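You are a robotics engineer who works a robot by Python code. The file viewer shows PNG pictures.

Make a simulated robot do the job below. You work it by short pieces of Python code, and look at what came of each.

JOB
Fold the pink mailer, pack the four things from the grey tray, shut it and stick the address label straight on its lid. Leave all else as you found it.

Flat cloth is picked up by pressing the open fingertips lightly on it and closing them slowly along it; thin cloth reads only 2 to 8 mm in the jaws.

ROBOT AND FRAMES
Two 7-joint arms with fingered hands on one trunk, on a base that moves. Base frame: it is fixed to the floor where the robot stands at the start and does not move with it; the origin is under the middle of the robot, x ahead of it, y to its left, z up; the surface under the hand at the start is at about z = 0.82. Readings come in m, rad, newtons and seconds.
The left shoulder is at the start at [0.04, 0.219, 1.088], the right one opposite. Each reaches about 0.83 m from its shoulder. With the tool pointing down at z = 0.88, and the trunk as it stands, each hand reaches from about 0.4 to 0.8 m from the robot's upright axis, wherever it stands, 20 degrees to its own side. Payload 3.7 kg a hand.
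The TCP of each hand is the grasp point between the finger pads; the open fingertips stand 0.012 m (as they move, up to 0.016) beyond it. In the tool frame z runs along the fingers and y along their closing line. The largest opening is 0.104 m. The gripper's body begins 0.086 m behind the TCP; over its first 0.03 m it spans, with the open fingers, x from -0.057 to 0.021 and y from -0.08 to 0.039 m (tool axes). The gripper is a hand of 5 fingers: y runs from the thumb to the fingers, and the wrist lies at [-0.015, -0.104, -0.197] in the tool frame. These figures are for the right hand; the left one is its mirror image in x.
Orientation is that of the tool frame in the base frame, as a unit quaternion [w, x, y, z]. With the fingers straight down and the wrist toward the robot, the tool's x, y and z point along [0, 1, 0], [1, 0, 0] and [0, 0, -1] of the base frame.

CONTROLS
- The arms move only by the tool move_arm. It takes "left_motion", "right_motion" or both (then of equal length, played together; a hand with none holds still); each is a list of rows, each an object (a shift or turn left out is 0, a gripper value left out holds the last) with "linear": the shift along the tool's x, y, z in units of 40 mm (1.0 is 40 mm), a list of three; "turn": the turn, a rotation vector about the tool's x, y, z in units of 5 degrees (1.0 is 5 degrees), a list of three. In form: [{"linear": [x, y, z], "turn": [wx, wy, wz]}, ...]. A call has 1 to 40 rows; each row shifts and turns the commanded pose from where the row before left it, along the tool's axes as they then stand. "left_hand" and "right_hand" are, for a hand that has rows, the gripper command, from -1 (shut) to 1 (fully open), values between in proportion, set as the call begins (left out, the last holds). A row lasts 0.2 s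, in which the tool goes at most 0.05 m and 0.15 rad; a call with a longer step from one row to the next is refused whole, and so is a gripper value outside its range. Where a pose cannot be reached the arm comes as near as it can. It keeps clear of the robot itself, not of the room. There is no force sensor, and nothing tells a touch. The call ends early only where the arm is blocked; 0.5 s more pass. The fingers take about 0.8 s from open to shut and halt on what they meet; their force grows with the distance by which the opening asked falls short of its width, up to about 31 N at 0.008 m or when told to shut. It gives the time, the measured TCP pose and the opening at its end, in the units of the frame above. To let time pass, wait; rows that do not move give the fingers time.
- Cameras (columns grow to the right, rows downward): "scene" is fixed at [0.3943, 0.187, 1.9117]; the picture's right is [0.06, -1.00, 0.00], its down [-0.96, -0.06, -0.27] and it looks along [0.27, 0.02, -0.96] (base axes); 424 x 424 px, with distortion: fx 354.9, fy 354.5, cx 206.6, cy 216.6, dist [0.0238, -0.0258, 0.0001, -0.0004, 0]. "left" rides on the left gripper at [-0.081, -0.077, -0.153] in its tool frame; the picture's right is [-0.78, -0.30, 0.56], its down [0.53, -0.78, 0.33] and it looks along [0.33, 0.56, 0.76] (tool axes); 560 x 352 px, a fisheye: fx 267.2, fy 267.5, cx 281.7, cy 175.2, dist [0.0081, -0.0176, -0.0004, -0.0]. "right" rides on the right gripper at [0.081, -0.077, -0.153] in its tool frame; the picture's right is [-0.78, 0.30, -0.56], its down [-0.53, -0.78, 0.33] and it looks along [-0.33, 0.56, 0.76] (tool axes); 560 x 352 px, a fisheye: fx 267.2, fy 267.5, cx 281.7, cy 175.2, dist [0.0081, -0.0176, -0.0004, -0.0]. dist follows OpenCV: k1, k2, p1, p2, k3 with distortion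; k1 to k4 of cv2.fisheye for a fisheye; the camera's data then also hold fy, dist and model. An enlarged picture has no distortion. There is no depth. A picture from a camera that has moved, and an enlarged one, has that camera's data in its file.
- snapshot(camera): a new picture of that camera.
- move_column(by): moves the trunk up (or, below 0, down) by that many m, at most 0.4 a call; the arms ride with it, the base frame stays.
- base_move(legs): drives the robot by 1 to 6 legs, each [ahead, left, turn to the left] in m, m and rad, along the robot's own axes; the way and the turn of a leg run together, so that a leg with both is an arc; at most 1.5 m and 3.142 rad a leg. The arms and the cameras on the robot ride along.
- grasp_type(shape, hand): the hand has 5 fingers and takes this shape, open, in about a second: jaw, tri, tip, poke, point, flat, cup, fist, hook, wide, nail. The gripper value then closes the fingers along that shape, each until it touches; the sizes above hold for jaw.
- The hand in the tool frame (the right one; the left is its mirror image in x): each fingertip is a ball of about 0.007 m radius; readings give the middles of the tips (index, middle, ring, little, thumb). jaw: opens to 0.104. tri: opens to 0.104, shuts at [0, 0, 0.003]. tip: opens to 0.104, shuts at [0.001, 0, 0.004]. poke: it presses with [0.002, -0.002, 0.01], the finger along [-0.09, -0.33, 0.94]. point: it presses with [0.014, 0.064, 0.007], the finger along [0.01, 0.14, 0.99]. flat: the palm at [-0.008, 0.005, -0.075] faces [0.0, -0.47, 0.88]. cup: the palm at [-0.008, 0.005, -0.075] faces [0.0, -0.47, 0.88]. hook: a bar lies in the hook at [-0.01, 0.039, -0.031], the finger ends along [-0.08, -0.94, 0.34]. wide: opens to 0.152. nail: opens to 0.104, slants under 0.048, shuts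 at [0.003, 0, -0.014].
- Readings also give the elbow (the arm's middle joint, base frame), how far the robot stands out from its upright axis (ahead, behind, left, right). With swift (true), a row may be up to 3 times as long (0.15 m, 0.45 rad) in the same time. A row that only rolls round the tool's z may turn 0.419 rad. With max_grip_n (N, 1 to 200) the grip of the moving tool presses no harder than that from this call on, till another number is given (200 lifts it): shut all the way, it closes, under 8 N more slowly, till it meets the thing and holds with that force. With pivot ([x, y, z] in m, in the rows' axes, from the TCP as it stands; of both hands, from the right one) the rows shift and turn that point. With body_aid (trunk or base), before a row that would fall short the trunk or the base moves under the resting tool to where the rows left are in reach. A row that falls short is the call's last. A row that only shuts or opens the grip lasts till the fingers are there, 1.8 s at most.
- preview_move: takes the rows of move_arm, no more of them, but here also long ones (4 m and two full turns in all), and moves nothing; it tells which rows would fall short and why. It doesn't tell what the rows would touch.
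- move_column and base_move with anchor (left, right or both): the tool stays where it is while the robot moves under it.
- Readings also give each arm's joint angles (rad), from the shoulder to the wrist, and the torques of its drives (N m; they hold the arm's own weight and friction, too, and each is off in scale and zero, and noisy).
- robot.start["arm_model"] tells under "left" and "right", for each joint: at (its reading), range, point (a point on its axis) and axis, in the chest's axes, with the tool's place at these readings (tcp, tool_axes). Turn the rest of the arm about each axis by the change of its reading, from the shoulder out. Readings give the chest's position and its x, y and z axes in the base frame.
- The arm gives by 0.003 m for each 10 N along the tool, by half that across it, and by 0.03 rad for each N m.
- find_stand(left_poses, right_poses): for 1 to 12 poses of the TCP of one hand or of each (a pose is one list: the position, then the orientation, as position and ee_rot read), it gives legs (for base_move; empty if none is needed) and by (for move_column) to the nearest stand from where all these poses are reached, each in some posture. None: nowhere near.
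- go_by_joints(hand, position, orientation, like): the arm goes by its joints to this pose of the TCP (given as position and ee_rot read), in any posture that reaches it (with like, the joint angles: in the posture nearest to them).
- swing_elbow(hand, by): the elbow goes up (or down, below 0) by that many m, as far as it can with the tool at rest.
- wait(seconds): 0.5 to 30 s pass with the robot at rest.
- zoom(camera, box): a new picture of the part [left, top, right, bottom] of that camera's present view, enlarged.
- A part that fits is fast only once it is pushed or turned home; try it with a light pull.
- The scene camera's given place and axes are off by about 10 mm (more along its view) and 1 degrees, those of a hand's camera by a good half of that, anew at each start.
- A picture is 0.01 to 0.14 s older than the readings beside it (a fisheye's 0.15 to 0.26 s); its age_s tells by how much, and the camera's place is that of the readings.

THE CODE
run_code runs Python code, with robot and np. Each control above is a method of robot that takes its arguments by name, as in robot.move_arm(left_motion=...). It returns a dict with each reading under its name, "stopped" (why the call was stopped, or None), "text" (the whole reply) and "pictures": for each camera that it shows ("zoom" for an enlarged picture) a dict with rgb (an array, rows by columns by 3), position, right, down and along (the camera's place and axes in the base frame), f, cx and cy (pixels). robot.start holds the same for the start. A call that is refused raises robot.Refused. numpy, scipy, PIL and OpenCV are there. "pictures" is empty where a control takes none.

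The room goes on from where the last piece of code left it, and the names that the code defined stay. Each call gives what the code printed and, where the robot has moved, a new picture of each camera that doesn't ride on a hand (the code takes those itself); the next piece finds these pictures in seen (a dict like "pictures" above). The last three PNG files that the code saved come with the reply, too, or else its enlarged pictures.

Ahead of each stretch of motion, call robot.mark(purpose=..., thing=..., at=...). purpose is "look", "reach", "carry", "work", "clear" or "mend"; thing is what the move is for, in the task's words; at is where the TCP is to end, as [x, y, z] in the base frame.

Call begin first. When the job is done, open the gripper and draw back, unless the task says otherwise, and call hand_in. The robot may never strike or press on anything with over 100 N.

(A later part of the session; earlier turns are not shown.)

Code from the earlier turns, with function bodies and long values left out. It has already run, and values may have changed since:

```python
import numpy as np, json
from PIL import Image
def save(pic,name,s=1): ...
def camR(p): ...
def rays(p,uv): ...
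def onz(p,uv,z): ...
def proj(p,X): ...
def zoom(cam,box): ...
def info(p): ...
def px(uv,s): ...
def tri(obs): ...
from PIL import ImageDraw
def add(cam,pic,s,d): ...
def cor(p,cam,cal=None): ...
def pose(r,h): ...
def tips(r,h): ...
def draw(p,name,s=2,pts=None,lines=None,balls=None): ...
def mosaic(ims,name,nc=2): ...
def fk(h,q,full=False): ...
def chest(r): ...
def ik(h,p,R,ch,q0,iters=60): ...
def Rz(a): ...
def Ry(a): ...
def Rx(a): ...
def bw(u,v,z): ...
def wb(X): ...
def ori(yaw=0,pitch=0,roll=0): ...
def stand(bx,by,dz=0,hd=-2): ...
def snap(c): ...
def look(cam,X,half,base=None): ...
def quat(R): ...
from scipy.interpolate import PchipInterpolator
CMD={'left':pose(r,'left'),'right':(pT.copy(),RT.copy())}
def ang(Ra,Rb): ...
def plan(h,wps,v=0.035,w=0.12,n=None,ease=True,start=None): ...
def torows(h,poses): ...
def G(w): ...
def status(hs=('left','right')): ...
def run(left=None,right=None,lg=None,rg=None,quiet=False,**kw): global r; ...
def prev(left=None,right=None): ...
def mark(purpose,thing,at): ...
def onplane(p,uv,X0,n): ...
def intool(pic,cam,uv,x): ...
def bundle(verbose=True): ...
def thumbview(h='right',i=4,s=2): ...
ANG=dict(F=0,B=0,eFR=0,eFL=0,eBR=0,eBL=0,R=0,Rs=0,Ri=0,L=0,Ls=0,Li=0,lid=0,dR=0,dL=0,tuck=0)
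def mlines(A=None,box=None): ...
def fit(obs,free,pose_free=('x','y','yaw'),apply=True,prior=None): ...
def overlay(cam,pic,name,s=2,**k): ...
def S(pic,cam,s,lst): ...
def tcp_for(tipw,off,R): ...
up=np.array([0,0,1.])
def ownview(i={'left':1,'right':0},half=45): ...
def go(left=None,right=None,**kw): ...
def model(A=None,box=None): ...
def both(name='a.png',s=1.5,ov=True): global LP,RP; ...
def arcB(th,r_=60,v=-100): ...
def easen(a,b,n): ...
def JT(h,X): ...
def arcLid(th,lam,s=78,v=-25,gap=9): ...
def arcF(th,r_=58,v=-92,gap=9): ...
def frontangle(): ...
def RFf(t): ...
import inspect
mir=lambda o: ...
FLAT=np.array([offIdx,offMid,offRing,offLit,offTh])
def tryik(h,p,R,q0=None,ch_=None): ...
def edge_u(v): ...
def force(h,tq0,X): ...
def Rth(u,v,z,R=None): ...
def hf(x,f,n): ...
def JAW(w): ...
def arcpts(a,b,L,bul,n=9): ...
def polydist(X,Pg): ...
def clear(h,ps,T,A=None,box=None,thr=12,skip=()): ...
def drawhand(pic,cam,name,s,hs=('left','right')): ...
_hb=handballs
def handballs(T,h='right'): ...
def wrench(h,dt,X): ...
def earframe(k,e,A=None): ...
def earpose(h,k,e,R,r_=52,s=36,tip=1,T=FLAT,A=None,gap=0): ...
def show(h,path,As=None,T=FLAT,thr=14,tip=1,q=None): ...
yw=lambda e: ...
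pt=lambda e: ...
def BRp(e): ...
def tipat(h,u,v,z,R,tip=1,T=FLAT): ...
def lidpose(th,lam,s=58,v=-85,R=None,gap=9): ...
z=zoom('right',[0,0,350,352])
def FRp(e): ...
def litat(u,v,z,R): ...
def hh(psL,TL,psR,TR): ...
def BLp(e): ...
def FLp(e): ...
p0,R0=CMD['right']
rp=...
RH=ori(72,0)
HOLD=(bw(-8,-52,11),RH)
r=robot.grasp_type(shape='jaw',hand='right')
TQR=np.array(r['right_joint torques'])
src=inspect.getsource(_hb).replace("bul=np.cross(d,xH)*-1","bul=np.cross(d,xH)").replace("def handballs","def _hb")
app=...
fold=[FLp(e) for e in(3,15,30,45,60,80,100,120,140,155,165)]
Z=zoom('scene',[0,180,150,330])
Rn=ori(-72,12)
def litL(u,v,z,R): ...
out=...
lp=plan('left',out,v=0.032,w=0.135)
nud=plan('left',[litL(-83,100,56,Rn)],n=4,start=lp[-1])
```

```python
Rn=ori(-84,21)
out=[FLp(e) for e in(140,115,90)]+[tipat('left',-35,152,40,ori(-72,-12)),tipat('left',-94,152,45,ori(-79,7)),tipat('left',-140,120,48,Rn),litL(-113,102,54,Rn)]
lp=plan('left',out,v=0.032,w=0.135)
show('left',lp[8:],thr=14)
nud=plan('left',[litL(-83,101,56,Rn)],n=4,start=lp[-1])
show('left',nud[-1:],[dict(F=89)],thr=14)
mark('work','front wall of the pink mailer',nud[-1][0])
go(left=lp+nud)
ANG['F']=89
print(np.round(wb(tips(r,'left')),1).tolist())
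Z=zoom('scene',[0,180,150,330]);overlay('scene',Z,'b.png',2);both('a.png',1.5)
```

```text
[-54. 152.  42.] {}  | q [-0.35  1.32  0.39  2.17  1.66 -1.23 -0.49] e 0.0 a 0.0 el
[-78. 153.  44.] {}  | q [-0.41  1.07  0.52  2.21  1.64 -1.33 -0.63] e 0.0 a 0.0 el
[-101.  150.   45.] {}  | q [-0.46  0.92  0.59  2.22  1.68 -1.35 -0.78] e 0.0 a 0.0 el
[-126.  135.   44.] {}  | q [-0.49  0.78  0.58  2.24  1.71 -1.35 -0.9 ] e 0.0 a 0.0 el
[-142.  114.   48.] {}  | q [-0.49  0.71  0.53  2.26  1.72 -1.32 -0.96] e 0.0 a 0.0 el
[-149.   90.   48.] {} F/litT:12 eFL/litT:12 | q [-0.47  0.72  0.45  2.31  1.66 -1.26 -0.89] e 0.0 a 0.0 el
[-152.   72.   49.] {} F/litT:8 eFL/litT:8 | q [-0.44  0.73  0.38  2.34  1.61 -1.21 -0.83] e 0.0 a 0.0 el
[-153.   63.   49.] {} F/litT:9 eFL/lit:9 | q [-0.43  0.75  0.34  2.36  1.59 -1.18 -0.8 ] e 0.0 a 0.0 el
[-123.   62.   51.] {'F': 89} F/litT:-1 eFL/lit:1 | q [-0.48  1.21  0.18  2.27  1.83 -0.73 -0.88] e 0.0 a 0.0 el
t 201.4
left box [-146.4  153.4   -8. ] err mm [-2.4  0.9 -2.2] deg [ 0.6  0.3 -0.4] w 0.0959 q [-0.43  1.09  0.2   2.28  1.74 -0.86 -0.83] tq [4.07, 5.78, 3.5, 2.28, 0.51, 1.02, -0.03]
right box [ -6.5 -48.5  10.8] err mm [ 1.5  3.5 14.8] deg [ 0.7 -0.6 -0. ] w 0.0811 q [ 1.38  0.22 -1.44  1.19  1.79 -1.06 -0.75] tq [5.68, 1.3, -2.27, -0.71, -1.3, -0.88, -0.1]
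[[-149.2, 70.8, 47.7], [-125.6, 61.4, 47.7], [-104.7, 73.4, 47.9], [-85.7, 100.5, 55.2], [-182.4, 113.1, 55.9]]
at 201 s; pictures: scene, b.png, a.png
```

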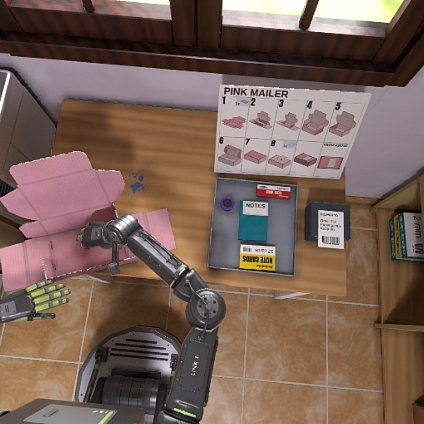

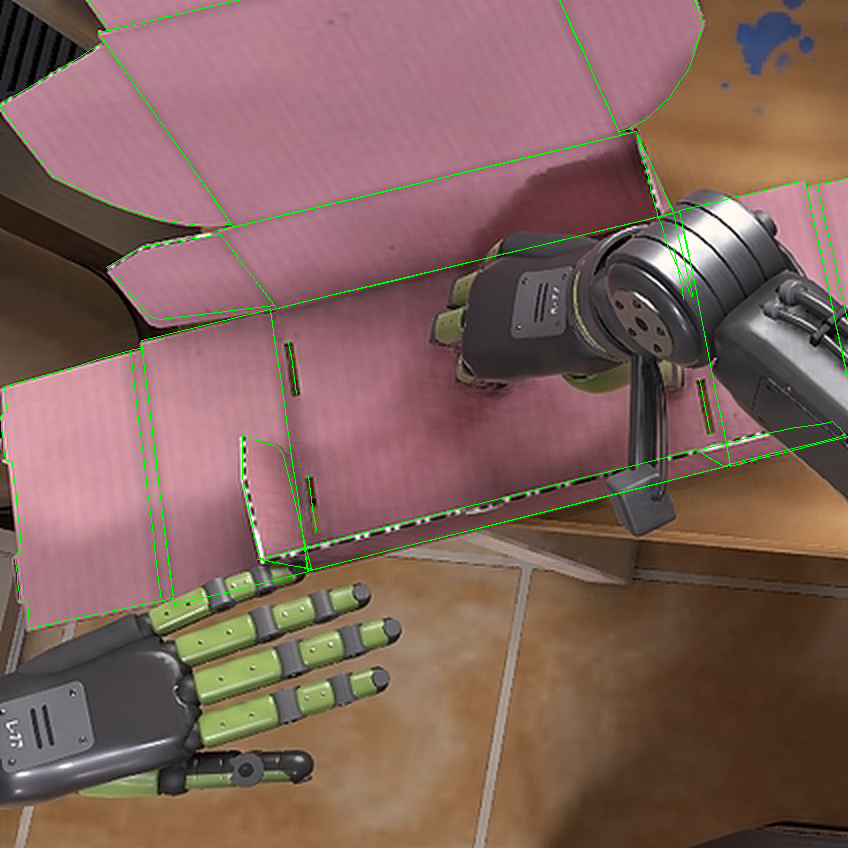

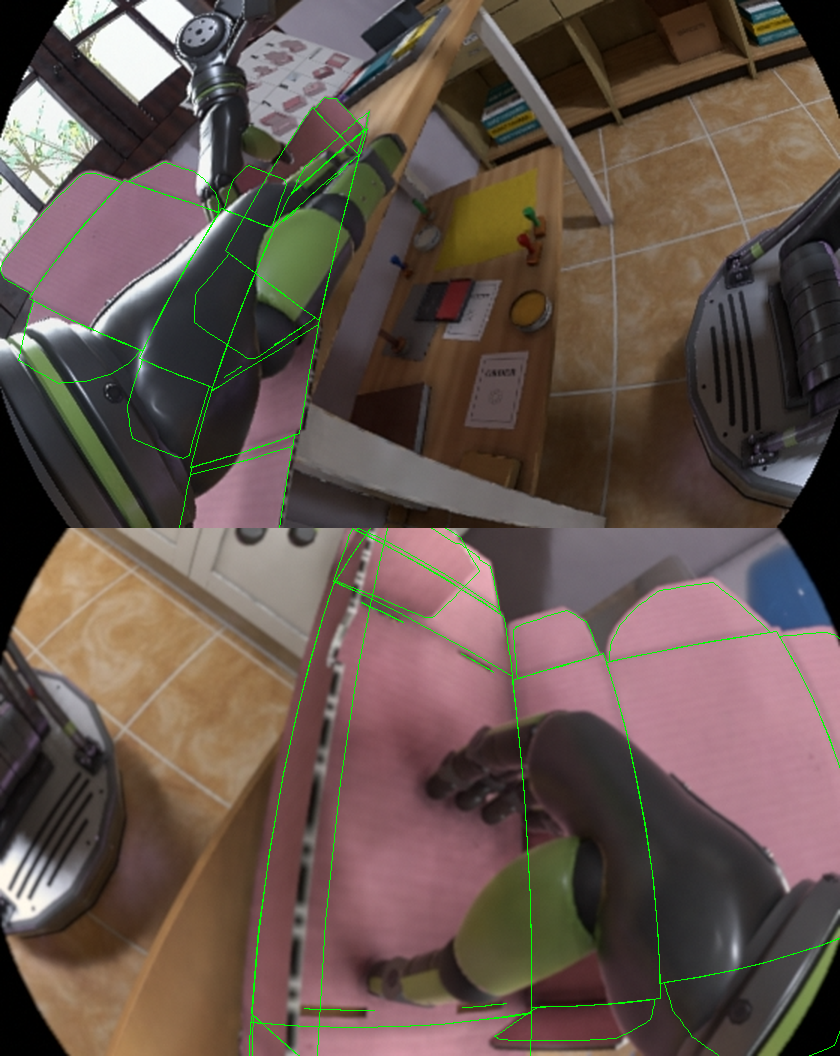

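```python
ANG.update(F=80,eBL=-3)
def BLp(e): return earpose('left','eBL',e,ori(-np.interp(e,[-8,50,110,165],[82,84,68,46]),np.interp(e,[-8,50,110,165],[6,-5,-22,-26])),r_=np.interp(e,[-8,60,165],[46,48,52]),s=np.interp(e,[0,60,165],[42,28,22]))
app=[tipat('left',-140,110,48,Rn),tipat('left',-120,182,44,ori(-84,16)),tipat('left',-30,208,38,ori(-83,10)),tipat('left',95,210,30,ori(-82,8)),tipat('left',146,180,22,ori(-82,7))]
lp=plan('left',app,v=0.042)[:-1];show('left',lp,thr=16)
fold=[BLp(e) for e in(-6,10,30,50,70,90,110,130,150,166)]
lp+=plan('left',fold,v=0.02,w=0.11,start=lp[-1])
print(len(lp),hh(fold[-1],FLAT,pose(r,'right'),np.array(r['right_fingertips'])))
mark('work','back left ear of the pink mailer',lp[-1][0])
go(left=lp)
print(np.round(wb(tips(r,'left')),1).tolist());print('F',force('right',TQR,pose(r,'right')[0]))
ANG['eBL']=158
Z=zoom('scene',[0,150,170,320]);overlay('scene',Z,'b.png',2);both('a.png',2)
```

```text
[-130.   73.   50.] {} F/litT:-3 eFL/litT:-3 | q [-0.43  0.92  0.3   2.27  1.7  -1.05 -0.85] e 0.0 a 0.0 el
[-140.   97.   48.] {}  | q [-0.47  0.78  0.45  2.27  1.7  -1.22 -0.91] e 0.0 a 0.0 el
[-135.  130.   46.] {}  | q [-0.49  0.74  0.56  2.22  1.75 -1.34 -0.98] e 0.0 a 0.0 el
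[-125.  166.   45.] {}  | q [-0.51  0.78  0.65  2.14  1.8  -1.42 -1.03] e 0.0 a 0.0 el
[-112.  192.   43.] {}  | q [-0.51  0.83  0.69  2.07  1.82 -1.46 -1.06] e 0.0 a 0.0 el
[-75. 203.  41.] {}  | q [-0.43  0.95  0.61  1.95  1.83 -1.43 -1.07] e 0.0 a 0.0 el
[-32. 208.  38.] {}  | q [-0.29  1.08  0.44  1.81  1.86 -1.38 -1.09] e 0.0 a 0.0 el
[  6. 213.  37.] {}  | q [-0.1   1.16  0.23  1.66  1.89 -1.36 -1.14] e 0.0 a 0.0 el
[ 44. 216.  34.] {}  | q [ 0.19  1.17 -0.04  1.49  1.9  -1.37 -1.19] e 0.0 a 0.0 el
[ 82. 213.  31.] {}  | q [ 0.47  1.12 -0.26  1.32  1.85 -1.42 -1.22] e 0.0 a 0.0 el
[115. 201.  28.] {}  | q [ 0.68  1.04 -0.42  1.16  1.8  -1.44 -1.25] e 0.0 a 0.0 el
[136. 188.  24.] {} eBL/idxT:16 | q [ 0.81  0.98 -0.52  1.05  1.77 -1.44 -1.28] e 0.0 a 0.0 el
30 HH idxT/mid:37
t 209.0
left box [-19.4 132.8  55.4] err mm [-1.6 -0.  -2.8] deg [ 0.6  0.3 -0.2] w 0.0 q [ 1.1   0.82 -0.87  1.82  1.25 -1.8   0.36] tq [13.97, 1.99, 4.15, 1.61, -0.15, 0.55, -0.07]
right box [ -6.8 -48.7  10.3] err mm [ 1.2  3.3 14.3] deg [ 0.6 -0.5 -0. ] w 0.0803 q [ 1.38  0.22 -1.44  1.19  1.79 -1.06 -0.74] tq [5.57, 1.36, -2.61, -1.15, -1.44, -0.89, -0.12]
[[39.3, 54.7, 35.0], [60.7, 65.8, 24.9], [72.8, 85.4, 32.6], [78.0, 111.1, 54.3], [1.4, 53.4, 72.1]]
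F [ -0.9   1.2 -23.9]
at 209 s; pictures: scene, b.png, a.png
```

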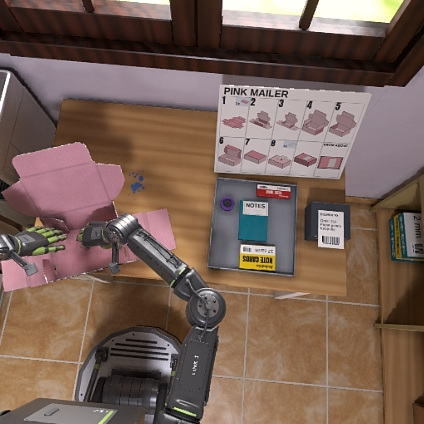

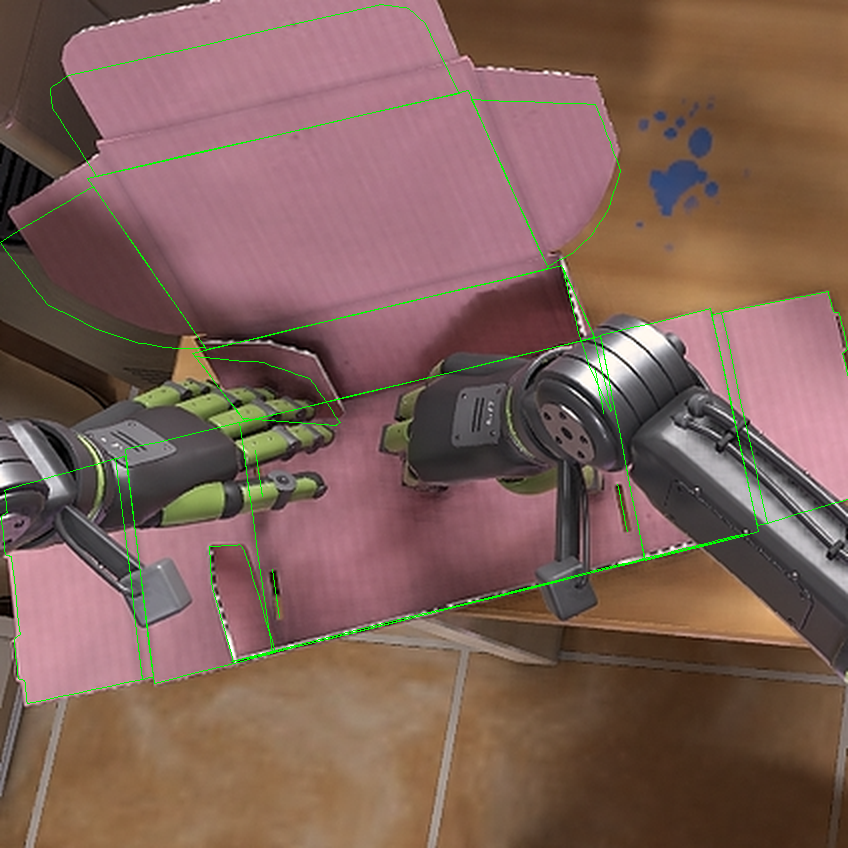

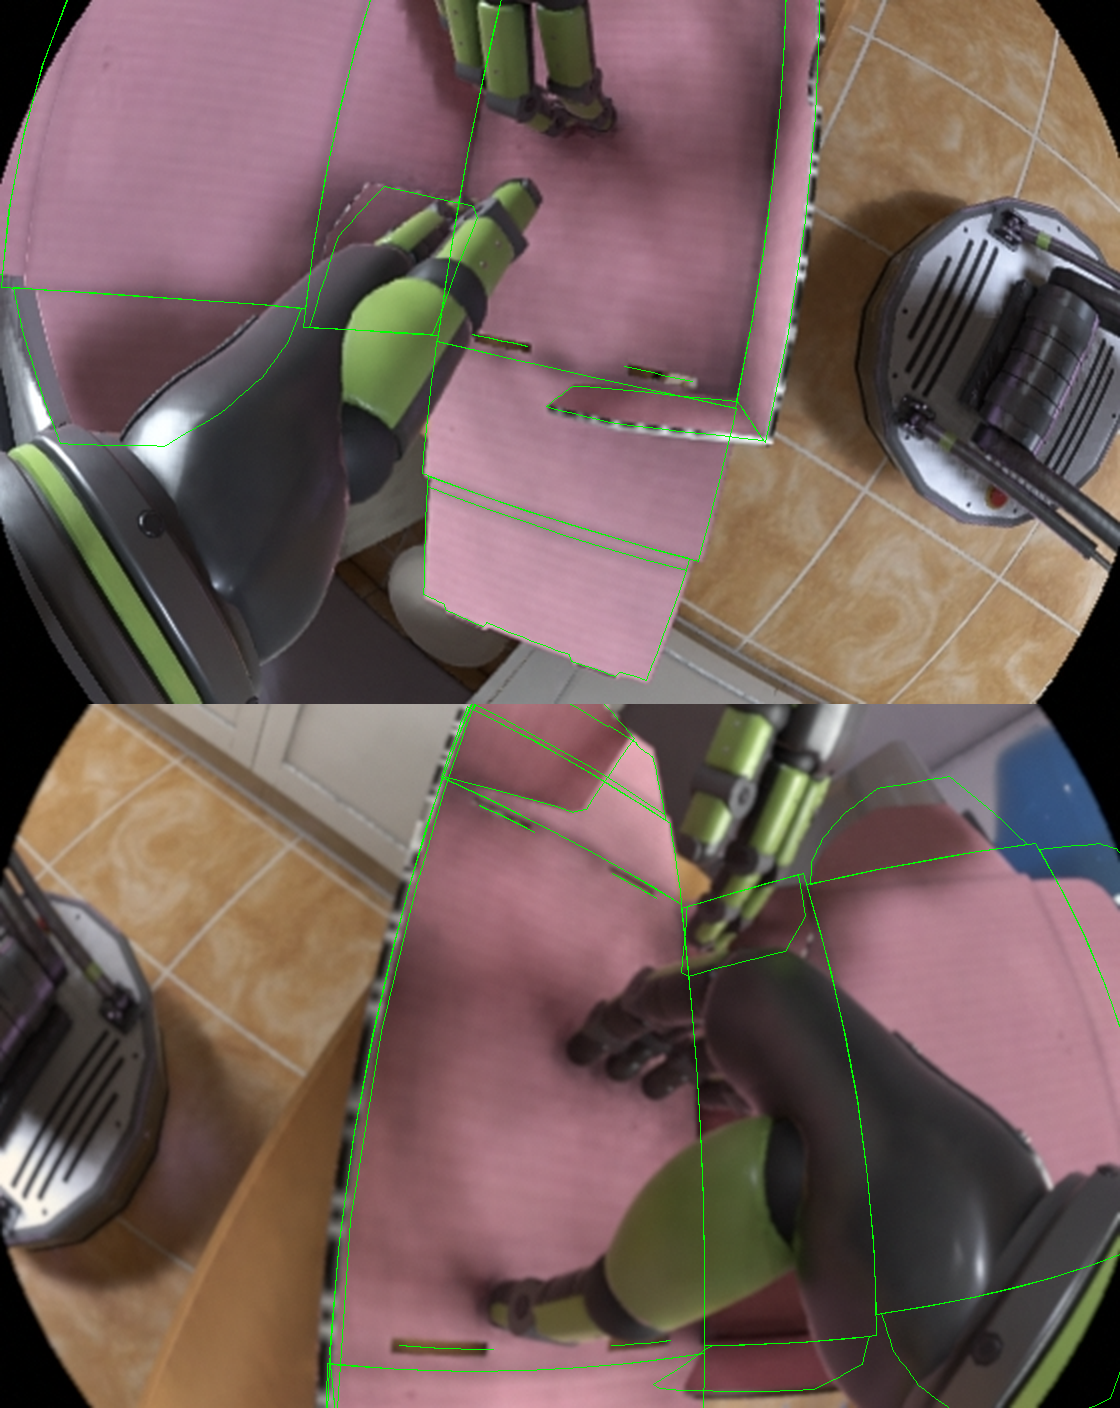

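```python
ANG.update(eBL=85,B=60)
Rn=ori(-84,17)
def idxL(u,v,z,R): return tipat('left',u,v,z,R,tip=0)
out=[BLp(e) for e in(140,115,90)]+[tipat('left',48,152,44,ori(-76,-8)),tipat('left',112,150,44,ori(-82,10)),idxL(126,128,47,Rn),idxL(124,102,47,Rn)]
lp=plan('left',out,v=0.032,w=0.135)
show('left',lp[6:],thr=14)
nud=plan('left',[idxL(104,101,52,Rn),idxL(84,101,54,Rn)],n=5,start=lp[-1])
show('left',nud[-1:],[dict(B=88)],thr=14);print(clear('right',pose(r,'right'),np.array(r['right_fingertips']),dict(B=90),thr=25))
mark('work','back wall of the pink mailer',nud[-1][0])
go(left=lp+nud)
ANG['B']=88
print(np.round(wb(tips(r,'left')),1).tolist())
Z=zoom('scene',[0,170,170,340]);overlay('scene',Z,'b.png',2);both('a.png',1.5)
```

```text
[ 53. 156.  43.] {}  | q [ 0.75  1.29 -0.66  1.71  1.75 -1.27 -0.73] e 0.0 a 0.0 el
[ 77. 156.  42.] {}  | q [ 0.71  1.22 -0.62  1.54  1.83 -1.25 -0.92] e 0.0 a 0.0 el
[107. 151.  43.] {}  | q [ 0.72  1.08 -0.55  1.33  1.86 -1.31 -1.1 ] e 0.0 a 0.0 el
[132. 140.  44.] {}  | q [ 0.79  0.95 -0.51  1.14  1.84 -1.38 -1.22] e 0.0 a 0.0 el
[149. 121.  46.] {}  | q [ 0.85  0.85 -0.49  0.99  1.81 -1.41 -1.29] e 0.0 a 0.0 el
[150. 104.  47.] {} dL/idx:6 B/idx:11 eBL/idx:11 | q [ 0.85  0.81 -0.48  1.01  1.79 -1.4  -1.27] e 0.0 a 0.0 el
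[148.  93.  47.] {} dL/idx:1 B/idx:6 eBL/idx:6 lid/idx:8 | q [ 0.83  0.8  -0.47  1.04  1.77 -1.38 -1.24] e 0.0 a 0.0 el
[108.  92.  54.] {'B': 88} B/idx:-2 eBL/idx:-1 dL/idx:4 lid/idx:6 | q [ 0.7   0.93 -0.48  1.3   1.86 -1.28 -1.13] e 0.0 a 0.0 el
base/thT:-2 R/thT:14 B/lit:18 lid/lit:20
t 213.0
left box [ 85.9 186.5   2.1] err mm [-0.7  0.4 -1.6] deg [ 0.4  0.2 -0.1] w 0.0 q [ 0.74  0.98 -0.58  1.32  1.92 -1.22 -1.14] tq [13.8, 4.63, 4.26, 1.94, 0.81, 0.26, -0.16]
right box [ -6.7 -48.7  10.3] err mm [ 1.3  3.3 14.3] deg [ 0.6 -0.5 -0. ] w 0.0803 q [ 1.38  0.22 -1.44  1.19  1.79 -1.06 -0.75] tq [5.96, 1.17, -3.01, -0.85, -1.51, -1.02, -0.04]
[[84.3, 101.0, 53.7], [107.2, 90.9, 52.5], [128.2, 103.1, 52.3], [147.4, 131.1, 59.0], [50.4, 141.9, 63.5]]
at 213 s; pictures: scene, b.png, a.png
```

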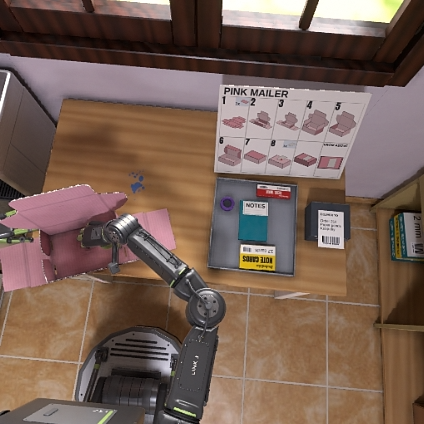

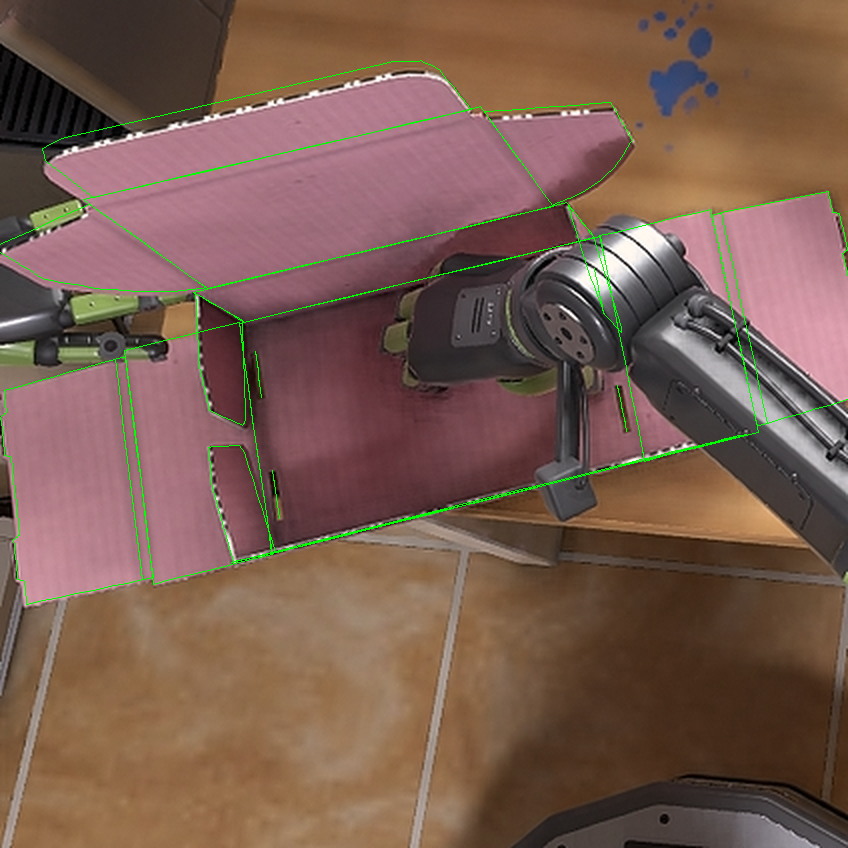

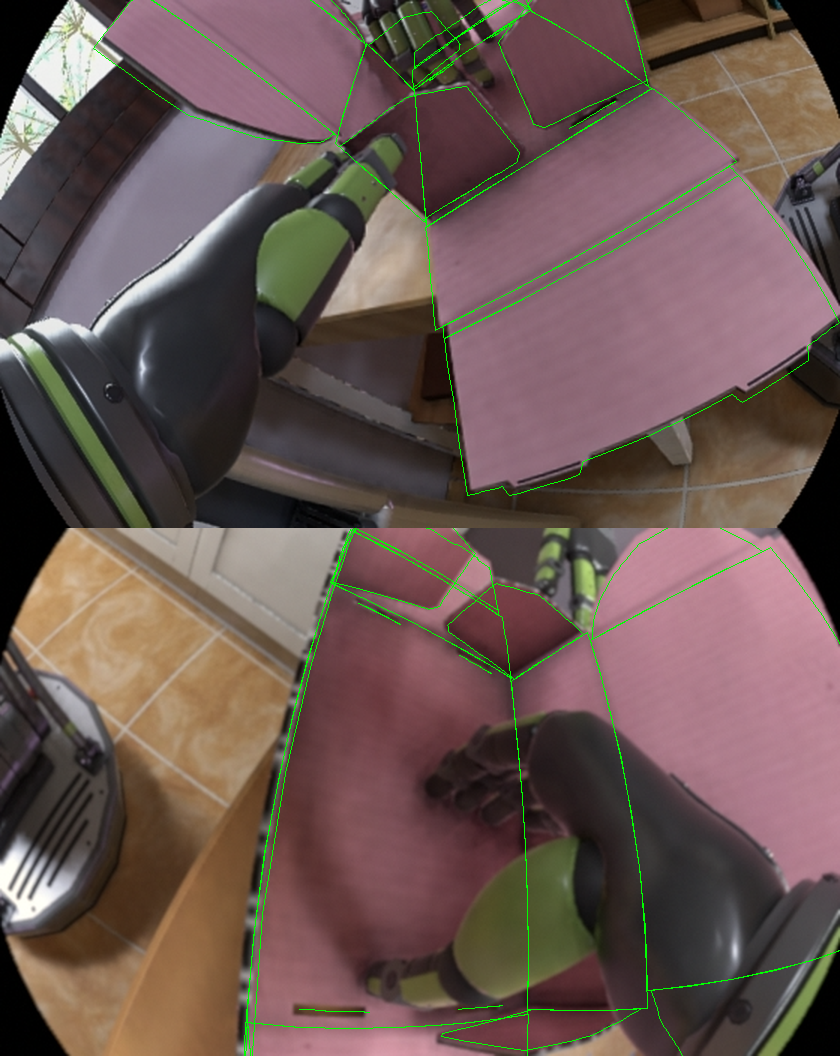

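```python
from scipy.optimize import minimize
def chain(q):
    th,a,b=np.radians(q);d=lambda t:np.array([-np.cos(t),np.sin(t)])
    P1=73*d(th);P2=P1+6.5*d(th+a);P3=P2+72*d(th+a+b);return np.array([[0,0],P1,P2,P3])
def sdist(X,C):
    D=[];Sg=[]
    for i in range(3):
        e=C[i+1]-C[i];t=np.clip((X-C[i])@e/(e@e),0,1);v=X-C[i]-t[:,None]*e;D.append(np.linalg.norm(v,axis=1));Sg.append(np.sign(e[0]*(X-C[i])[:,1]-e[1]*(X-C[i])[:,0]))
    D=np.array(D);i=D.argmin(0);k=np.arange(len(X));return D[i,k]*np.array(Sg)[i,k],i
def En(q):
    e=0
    for x,L in zip(q,(150,143,143)):
        k=0.0028*L/150;x=abs(x);e+=(0.5*k*x*x if x<15 else 0.5*k*225+k*15*(x-15)+0.5*0.44*k*(x-15)**2)
    C=chain(q);return e+(0.06*(C[0,1]+C[1,1])/2+0.06*(C[2,1]+C[3,1])/2)/1000*57.3
def jaw2d(tcp,pitch,w):
    B,Rr,N=handballs(JAW(w));c,s=np.cos(np.radians(pitch)),np.sin(np.radians(pitch));keep=[i for i,n in enumerate(N) if n not in('cam','stalk')]
    B=B[keep]*1000;return np.c_[tcp[0]+B[:,1]*c+B[:,2]*s,tcp[1]+B[:,1]*s-B[:,2]*c],Rr[keep]*1000+1,[N[i] for i in keep]
def ftcp(f,pitch,w):
    o=JAW(w)[1]*1000;c,s=np.cos(np.radians(pitch)),np.sin(np.radians(pitch));return np.array([f[0]-o[1]*c-o[2]*s,f[1]-o[1]*s+o[2]*c])
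def simroll(WP,name='c.png',q0=(0,0,0),every=6):
    W=np.array(WP,float);s=np.r_[0,np.cumsum(np.linalg.norm(np.diff(W[:,:2],axis=0),axis=1)+0.3*abs(np.diff(W[:,2])))];ss=np.arange(0,s[-1]+0.1,3.0);PP=PchipInterpolator(s,W)(ss)
    q=np.array(q0,float);ims=[]
    for j,(fw,fz,pi,w) in enumerate(PP):
        X,Rr,N=jaw2d(ftcp((fw,fz),pi,w/1000),pi,w/1000);d0,_=sdist(X,chain(q));near=np.where((abs(d0)<Rr+14)&(d0>0))[0]
        res=minimize(En,q,constraints=[dict(type='ineq',fun=lambda q:sdist(X[near],chain(q))[0]-Rr[near])] if len(near) else [],bounds=[(max(0,x-9),x+12) for x in q],method='SLSQP');q=res.x
        if j%every==0 or j==len(PP)-1:
            d,i=sdist(X,chain(q));ct=[(N[k],int(i[k])) for k in np.where(abs(d)<Rr+0.5)[0]];C=chain(q)
            ti=N.index('thT');print(np.round([fw,fz,pi,w]),'th %.0f phi %.0f'%(q[0],q[1]+q[2]),'r %.0f'%np.linalg.norm(X[N.index('midT')]-C[2]),'thumb',np.round(X[ti]),ct[:4])
            im=Image.new('RGB',(300,250),'white');dr=ImageDraw.Draw(im);f=lambda p:(215+p[0]*0.8,165-p[1]*0.8)
            dr.line([f(p) for p in C]+[],fill='magenta',width=2);dr.line([f((-81,-3)),f((100,-3))],fill='brown',width=3);dr.line([f((2,3)),f((2,77))],fill='blue')
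            for x,rr in zip(X,Rr): a=f(x);dr.ellipse([a[0]-rr*.8,a[1]-rr*.8,a[0]+rr*.8,a[1]+rr*.8],outline='green')
            ims.append(im)
    mosaic(ims,name,5);return q
WP=[(-128,-50,60,60),(-120,10,60,60),(-100,72,59,60),(-56,106,58,60),(-5,116,55,60),(36,103,46,60),(53,78,30,60)]
q=simroll(WP,every=8)
```

```text
[-128.  -50.   60.   60.] th 0 phi 0 r 70 thumb [-167. -114.] []
[-126.  -26.   60.   60.] th 5 phi 6 r 57 thumb [-165.  -90.] [('mid', 2)]
[-122.   -2.   60.   60.] th 10 phi 13 r 47 thumb [-161.  -66.] [('mid', 2)]
[-118.   21.   60.   60.] th 17 phi 18 r 42 thumb [-157.  -43.] [('mid', 2)]
[-111.   46.   60.   60.] th 24 phi 22 r 41 thumb [-151.  -18.] [('mid', 2)]
[-103.   67.   59.   60.] th 31 phi 25 r 43 thumb [-142.    4.] [('mid', 2)]
[-89.  85.  59.  60.] th 39 phi 26 r 44 thumb [-129.   22.] [('mid', 2), ('mid', 2)]
[-68. 100.  58.  60.] th 47 phi 32 r 44 thumb [-109.   37.] [('mid', 2), ('midT', 2)]
[-47. 109.  58.  60.] th 59 phi 31 r 41 thumb [-88.  46.] [('idxT', 2), ('midT', 2)]
[-23. 114.  56.  60.] th 68 phi 40 r 41 thumb [-66.  53.] [('midT', 2)]
[ -0. 116.  54.  60.] th 58 phi 79 r 61 thumb [-45.  56.] [('midT', 2), ('thT', 0)]
[ 23. 110.  50.  60.] th 72 phi 78 r 56 thumb [-26.  53.] [('midT', 2), ('thT', 0)]
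[41. 99. 44. 60.] th 82 phi 82 r 52 thumb [-15.  49.] [('midT', 2), ('thT', 0)]
[52. 81. 32. 60.] th 84 phi 100 r 55 thumb [-13.  43.] [('idxT', 2), ('midT', 2), ('thT', 0)]
[53. 78. 30. 60.] th 84 phi 103 r 56 thumb [-13.  42.] [('idxT', 2), ('midT', 2), ('thT', 0)]
at 213 s; pictures: c.png
```

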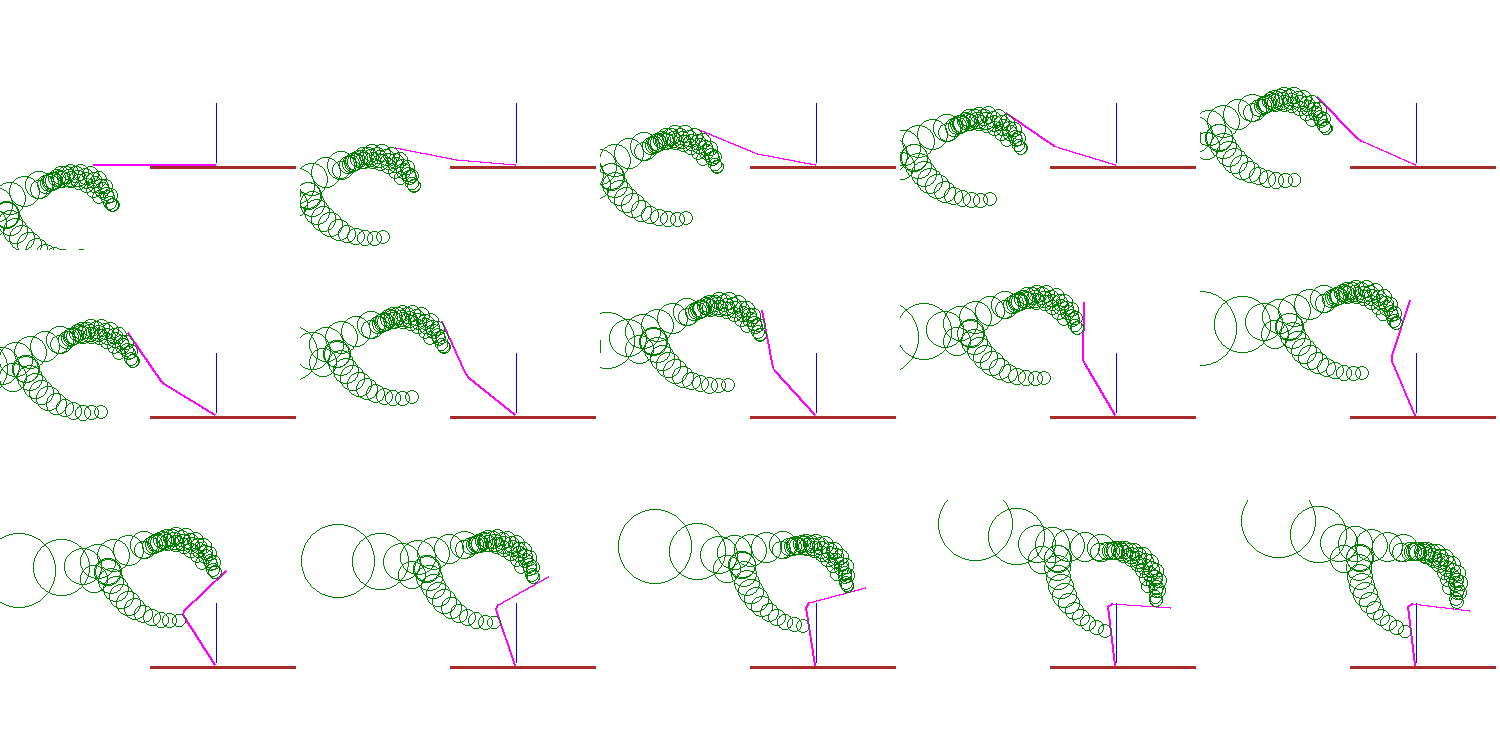

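```python
WP=[(-128,-56,58,55),(-120,8,58,55),(-100,68,57,55),(-60,98,55,55),(-22,107,50,55),(10,105,45,55),(35,95,38,55),(52,77,28,55)]
q=simroll(WP,every=8)
def rollpose(h,fw,fz,pitch,w,u=-10):
    sg=1 if h=='left' else -1;t=ftcp((fw,fz),pitch,w/1000);return (bw(u,sg*(117-t[0]),t[1]),ori(-90*sg,pitch))
pre=rollpose('left',-170,28,44,55)
l1=plan('left',[idxL(100,108,52,Rn),idxL(106,150,54,ori(-85,20)),(bw(40,285,4),ori(-88,34)),pre],v=0.035)
show('left',l1,[dict(B=75)]*len(l1),thr=14)
ent=[rollpose('left',-168,-25,52,55),rollpose('left',-155,-60,58,55)]
path=[rollpose('left',*w) for w in WP]
show('left',ent+path,T=JAW(0.055),thr=-50)
print([hh(p,JAW(0.055),pose(r,'right'),np.array(r['right_fingertips'])) for p in path[-3:]])
print([clear('left',p,JAW(0.055),dict(B=90),skip=('L','Ls','Li'),thr=30) for p in path[-4:]])
```

```text
[-128.  -56.   58.   55.] th 0 phi 0 r 74 thumb [-166. -115.] []
[-126.  -32.   58.   55.] th 4 phi 6 r 60 thumb [-165.  -90.] [('mid', 2)]
[-123.   -8.   58.   55.] th 10 phi 12 r 50 thumb [-161.  -67.] [('mid', 2)]
[-119.   15.   58.   55.] th 15 phi 19 r 43 thumb [-157.  -43.] [('mid', 2), ('mid', 2)]
[-112.   40.   58.   55.] th 23 phi 22 r 40 thumb [-151.  -19.] [('mid', 2)]
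[-104.   62.   57.   55.] th 31 phi 24 r 41 thumb [-143.    4.] [('mid', 2), ('mid', 2)]
[-90.  79.  57.  55.] th 38 phi 27 r 41 thumb [-130.   22.] [('mid', 2)]
[-69.  94.  56.  55.] th 48 phi 29 r 38 thumb [-110.   37.] [('mid', 2)]
[-48. 102.  54.  55.] th 60 phi 28 r 34 thumb [-91.  47.] [('idxT', 2), ('mid', 2), ('midT', 2)]
[-25. 107.  50.  55.] th 71 phi 30 r 31 thumb [-71.  54.] [('idxT', 2), ('midT', 2)]
[ -2. 106.  47.  55.] th 83 phi 33 r 28 thumb [-51.  56.] [('midT', 2)]
[ 20. 102.  43.  55.] th 85 phi 63 r 34 thumb [-32.  56.] [('midT', 2)]
[39. 92. 36. 55.] th 79 phi 93 r 51 thumb [-18.  52.] [('idxT', 2), ('midT', 2), ('thT', 0)]
[52. 77. 28. 55.] th 87 phi 102 r 51 thumb [-11.  46.] [('idxT', 2), ('midT', 2), ('thT', 0)]
[122.  96.  52.] {'B': 75} B/idx:-2 eBL/idx:-2 dL/idx:4 lid/idx:7 | q [ 0.75  0.9  -0.5   1.21  1.85 -1.31 -1.18] e 0.0 a 0.0 el
[129. 125.  53.] {'B': 75}  | q [ 0.75  0.88 -0.42  1.09  1.85 -1.4  -1.28] e 0.0 a 0.0 el
[125. 150.  58.] {'B': 75}  | q [ 0.72  0.88 -0.33  1.01  1.89 -1.47 -1.38] e 0.0 a 0.0 el
[101. 174.  67.] {'B': 75}  | q [ 0.58  0.9  -0.19  1.06  1.96 -1.52 -1.42] e 0.0 a 0.0 el
[ 67. 198.  76.] {'B': 75}  | q [ 0.4   0.92 -0.01  1.14  2.03 -1.57 -1.45] e 0.0 a 0.0 el
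[ 39. 221.  85.] {'B': 75}  | q [ 0.27  0.91  0.13  1.17  2.1  -1.63 -1.48] e 0.0 a 0.0 el
[ 13. 242.  92.] {'B': 75}  | q [ 0.16  0.89  0.24  1.18  2.17 -1.69 -1.51] e 0.0 a 0.0 el
[  1. 252.  95.] {'B': 75}  | q [ 0.12  0.88  0.29  1.18  2.2  -1.72 -1.53] e 0.0 a 0.0 el
[  1. 285. -25.] {}  | q [ 0.21  0.8   0.18  0.89  2.23 -1.81 -1.75] e 0.0 a 0.0 el
[  1. 272. -60.] {}  | q [ 0.34  0.69  0.18  0.62  2.14 -1.93 -1.91] e 0.0 a 0.0 el
[  1. 245. -56.] {}  | q [ 0.27  0.65  0.21  0.78  2.14 -1.85 -1.83] e 0.0 a 0.0 el
[  1. 237.   8.] {}  | q [ 0.18  0.66  0.31  1.09  2.2  -1.75 -1.6 ] e 0.0 a 0.0 el
[  1. 217.  68.] {}  | q [ 0.17  0.66  0.37  1.33  2.2  -1.66 -1.38] e 0.0 a 0.0 el
[  1. 177.  98.] {}  | q [ 0.2   0.64  0.34  1.5   2.14 -1.56 -1.25] e 0.0 a 0.0 el
[  1. 139. 107.] {}  | q [ 0.24  0.65  0.26  1.61  2.05 -1.46 -1.14] e 0.0 a 0.0 el
[  1. 107. 105.] {}  | q [ 0.28  0.67  0.15  1.68  1.97 -1.39 -1.07] e 0.0 a 0.0 el
[ 1. 82. 95.] {}  | q [ 0.34  0.72  0.02  1.72  1.89 -1.32 -0.98] e 0.0 a 0.0 el
[ 1. 65. 77.] {}  | q [ 0.45  0.8  -0.17  1.76  1.79 -1.27 -0.87] e 0.0 a 0.0 el
['HH midT/mid:99', 'HH midT/mid:73', 'HH mid/mid:50']
['', '', 'eFL/thT:11 eBL/thT:16', 'eFL/thT:0 eBL/thT:10']
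at 213 s; pictures: c.png
```

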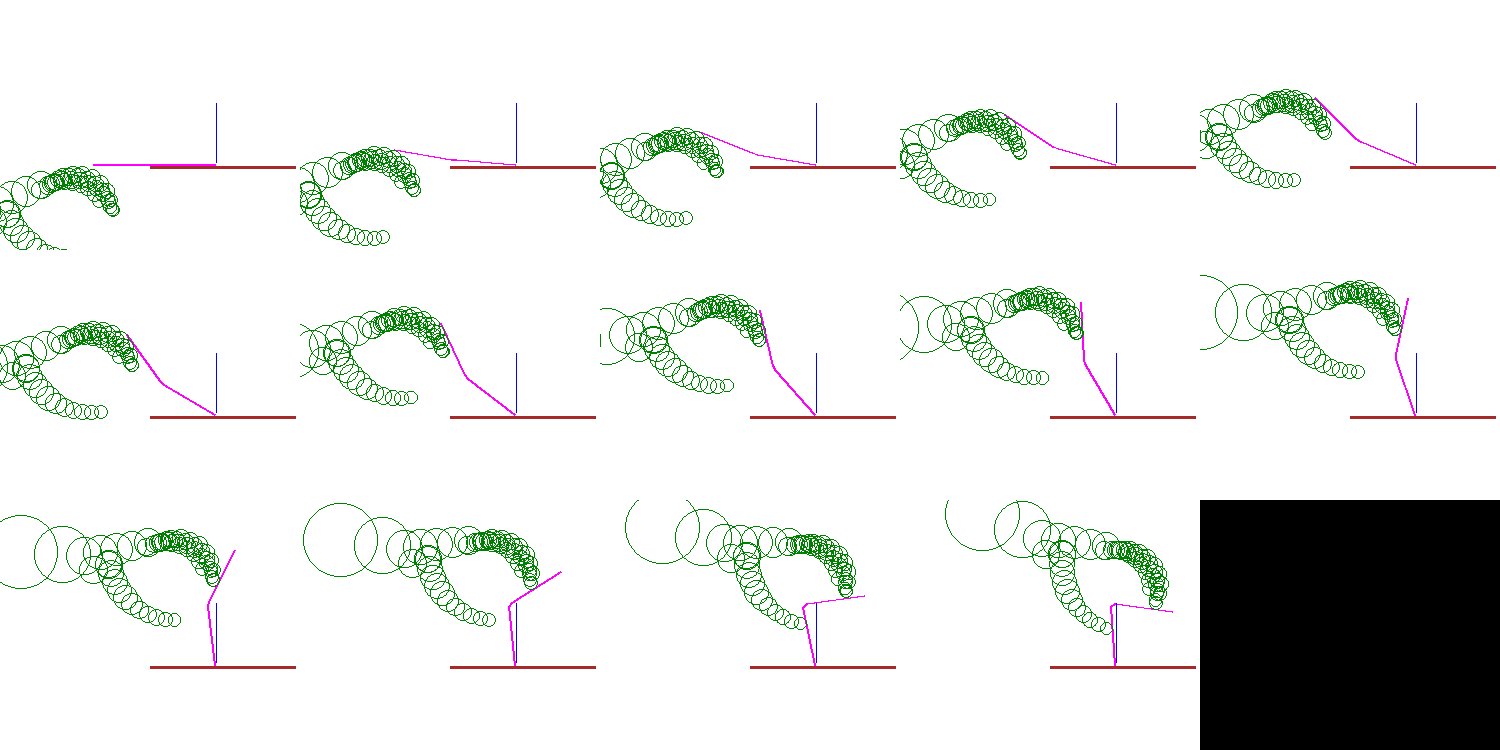

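```python
for p in [pre]+ent: print(np.round(p[0]+p[1]@np.array([0.015,-0.104,-0.197]),3))
zr=zoom('right',[0,0,260,200]);
L=[np.array([[0.0,y,z],[0.7,y,z]]) for y,z in((1.16,0.9),(1.16,0.1),(1.16,0.5))]
draw(cor(zr,'right'),'a.png',1.5,lines=L)
draw(cor(z,'right'),'b.png',1.5,lines=L)
print(z['position'],zr['position'])
```

```text
[0.423 1.061 0.9  ]
[0.422 1.063 0.813]
[0.426 1.051 0.752]
[0.545  0.3034 0.9936] [0.5039 0.4315 0.9862]
at 213 s; pictures: a.png, b.png
```

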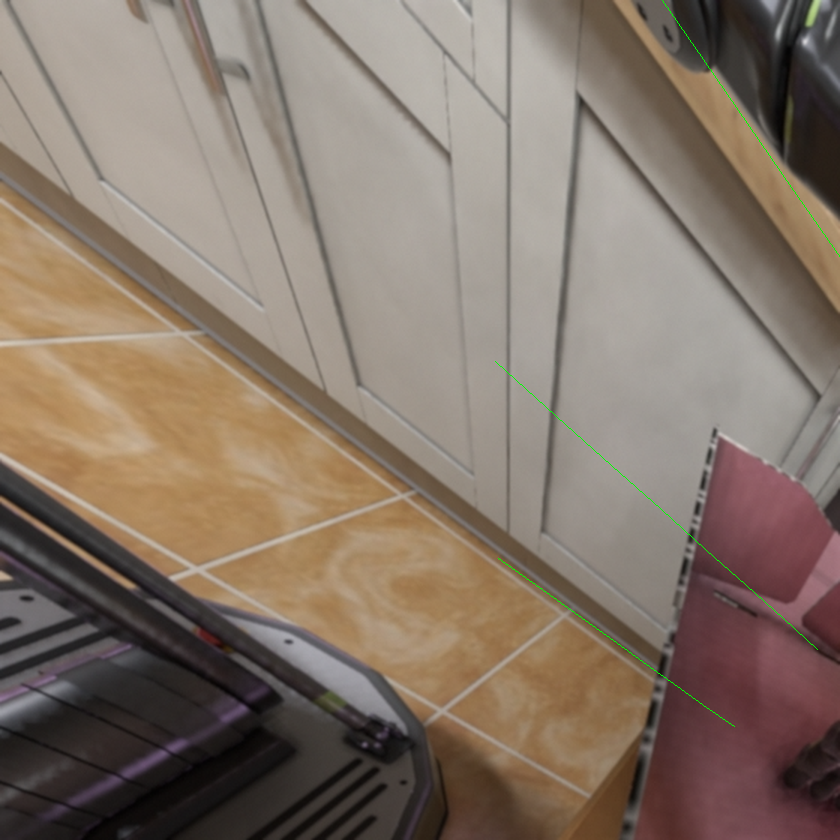

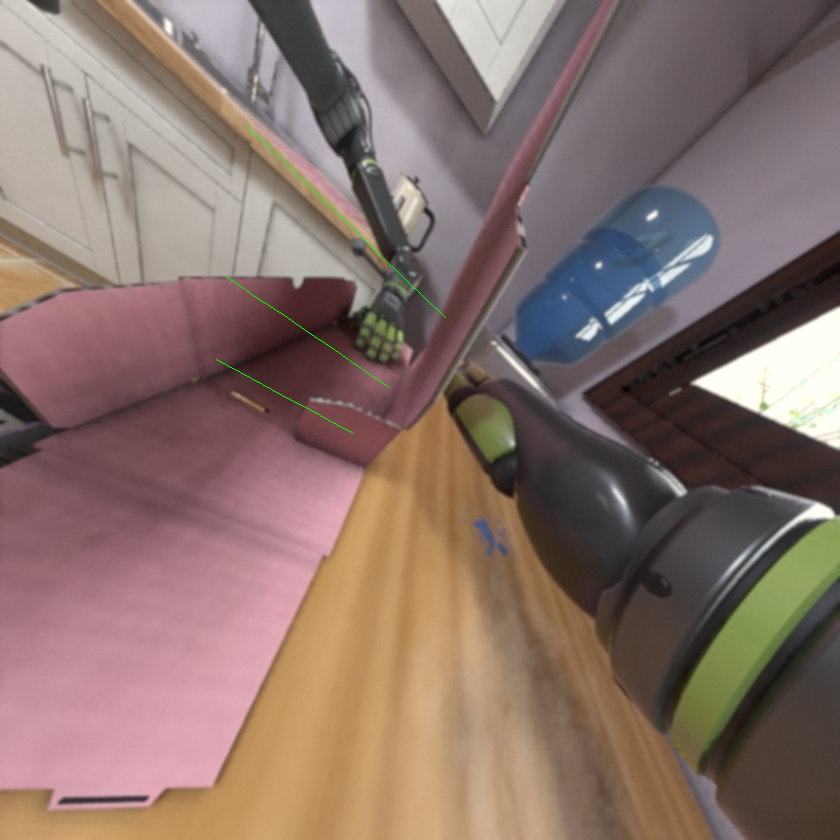

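```python
a=cor(zr,'right');b=cor(z,'right')
def tri2(pa,ua,pb,ub):
    d1=rays(pa,ua)[0];d2=rays(pb,ub)[0];o1,o2=pa['position'],pb['position'];t=np.linalg.lstsq(np.c_[d1,-d2],o2-o1,rcond=None)[0];return np.round((o1+t[0]*d1+o2+t[1]*d2)/2,3),round(np.linalg.norm(o1+t[0]*d1-o2-t[1]*d2),4)
print(tri2(a,px((580,97),1.5),b,px((277,204),1.5)));print(tri2(a,px((451,153),1.5),b,px((217,210),1.5)))
print(onz(a,px((416,492),1.5),0),onz(a,px((572,612),1.5),0))
for yy in(1.2,1.25):
    d=rays(a,px((800,470),1.5))[0];print(a['position']+d*(yy-a['position'][1])/d[1])
```

```text
(array([0.163, 1.038, 0.833]), np.float64(0.0029))
(array([-0.014,  1.116,  0.691]), np.float64(0.0016))
[[-0.2709  1.2615  0.    ]] [[ 0.1486  1.2386 -0.    ]]
[0.4667 1.2    0.7072]
[0.4642 1.25   0.6894]
at 213 s; pictures: none, as the robot has not moved
```

```python
def rollpose(h,fw,fz,pitch,w,u=1,yaw=90):
    sg=1 if h=='left' else -1;R=ori(-yaw*sg,pitch);return tipat(h,u,sg*(117-fw),fz,R,tip=1,T=JAW(w/1000))
pre=rollpose('left',-170,26,42,55,u=0,yaw=70)
l1=plan('left',[idxL(102,108,52,Rn),idxL(106,150,54,ori(-82,20)),(bw(25,272,4),ori(-76,32)),pre],v=0.032)
show('left',l1,[dict(B=75)]*len(l1),thr=14)
for p in l1[-3:]: print(np.round(p[0]+p[1]@np.array([0.015,-0.104,-0.197]),3))
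mark('reach','left side wall of the pink mailer',pre[0])
go(left=l1)
r=robot.grasp_type(shape='jaw',hand='left')
print(np.round(wb(tips(r,'left')),1).tolist(),r['left_elbow'])
ANG['B']=74
Z=zoom('scene',[0,150,190,340]);overlay('scene',Z,'b.png',2);both('a.png',2)
```

```text
[121.  94.  52.] {'B': 75} B/idx:-3 eBL/idx:-3 dL/idx:3 lid/idx:5 | q [ 0.75  0.9  -0.5   1.21  1.85 -1.31 -1.17] e 0.0 a 0.0 el
[130. 117.  52.] {'B': 75} B/idxT:12 eBL/idxT:12 | q [ 0.73  0.89 -0.42  1.14  1.84 -1.36 -1.23] e 0.0 a 0.0 el
[129. 144.  55.] {'B': 75}  | q [ 0.66  0.9  -0.31  1.13  1.85 -1.39 -1.27] e 0.0 a 0.0 el
[112. 159.  62.] {'B': 75}  | q [ 0.48  0.91 -0.14  1.24  1.88 -1.37 -1.26] e 0.0 a 0.0 el
[ 85. 176.  69.] {'B': 75}  | q [ 0.27  0.9   0.08  1.37  1.91 -1.36 -1.24] e 0.0 a 0.0 el
[ 59. 194.  76.] {'B': 75}  | q [ 0.08  0.86  0.28  1.48  1.92 -1.37 -1.23] e 0.0 a 0.0 el
[ 38. 217.  83.] {'B': 75}  | q [-0.05  0.78  0.46  1.55  1.94 -1.39 -1.24] e 0.0 a 0.0 el
[ 21. 240.  89.] {'B': 75}  | q [-0.13  0.7   0.6   1.58  1.96 -1.43 -1.27] e 0.0 a 0.0 el
[ 13. 252.  92.] {'B': 75}  | q [-0.16  0.66  0.65  1.59  1.98 -1.45 -1.28] e 0.0 a 0.0 el
[0.397 1.005 0.926]
[0.364 1.016 0.913]
[0.349 1.022 0.906]
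t 215.7
left box [-22.6 310.8   6.2] err mm [-2.6  1.   0.3] deg [ 0.4  0.1 -0. ] w 0.0 q [-0.57  1.06  0.47  1.61  2.55 -1.05 -1.61] tq [4.03, 7.74, 4.11, 2.08, 0.96, 0.0, 0.01]
right box [ -7.1 -48.7  10.3] err mm [ 0.9  3.3 14.3] deg [ 0.6 -0.5 -0. ] w 0.0804 q [ 1.38  0.22 -1.44  1.19  1.79 -1.06 -0.75] tq [5.96, 0.83, -2.49, -0.72, -1.26, -1.08, -0.08]
[[-15.3, 264.6, 47.8], [1.9, 269.9, 46.0], [17.8, 277.1, 53.2], [28.8, 297.9, 65.8], [-45.1, 343.3, -29.8]] [0.0641, 0.9585, 0.9535]
at 218 s; pictures: scene, b.png, a.png
```

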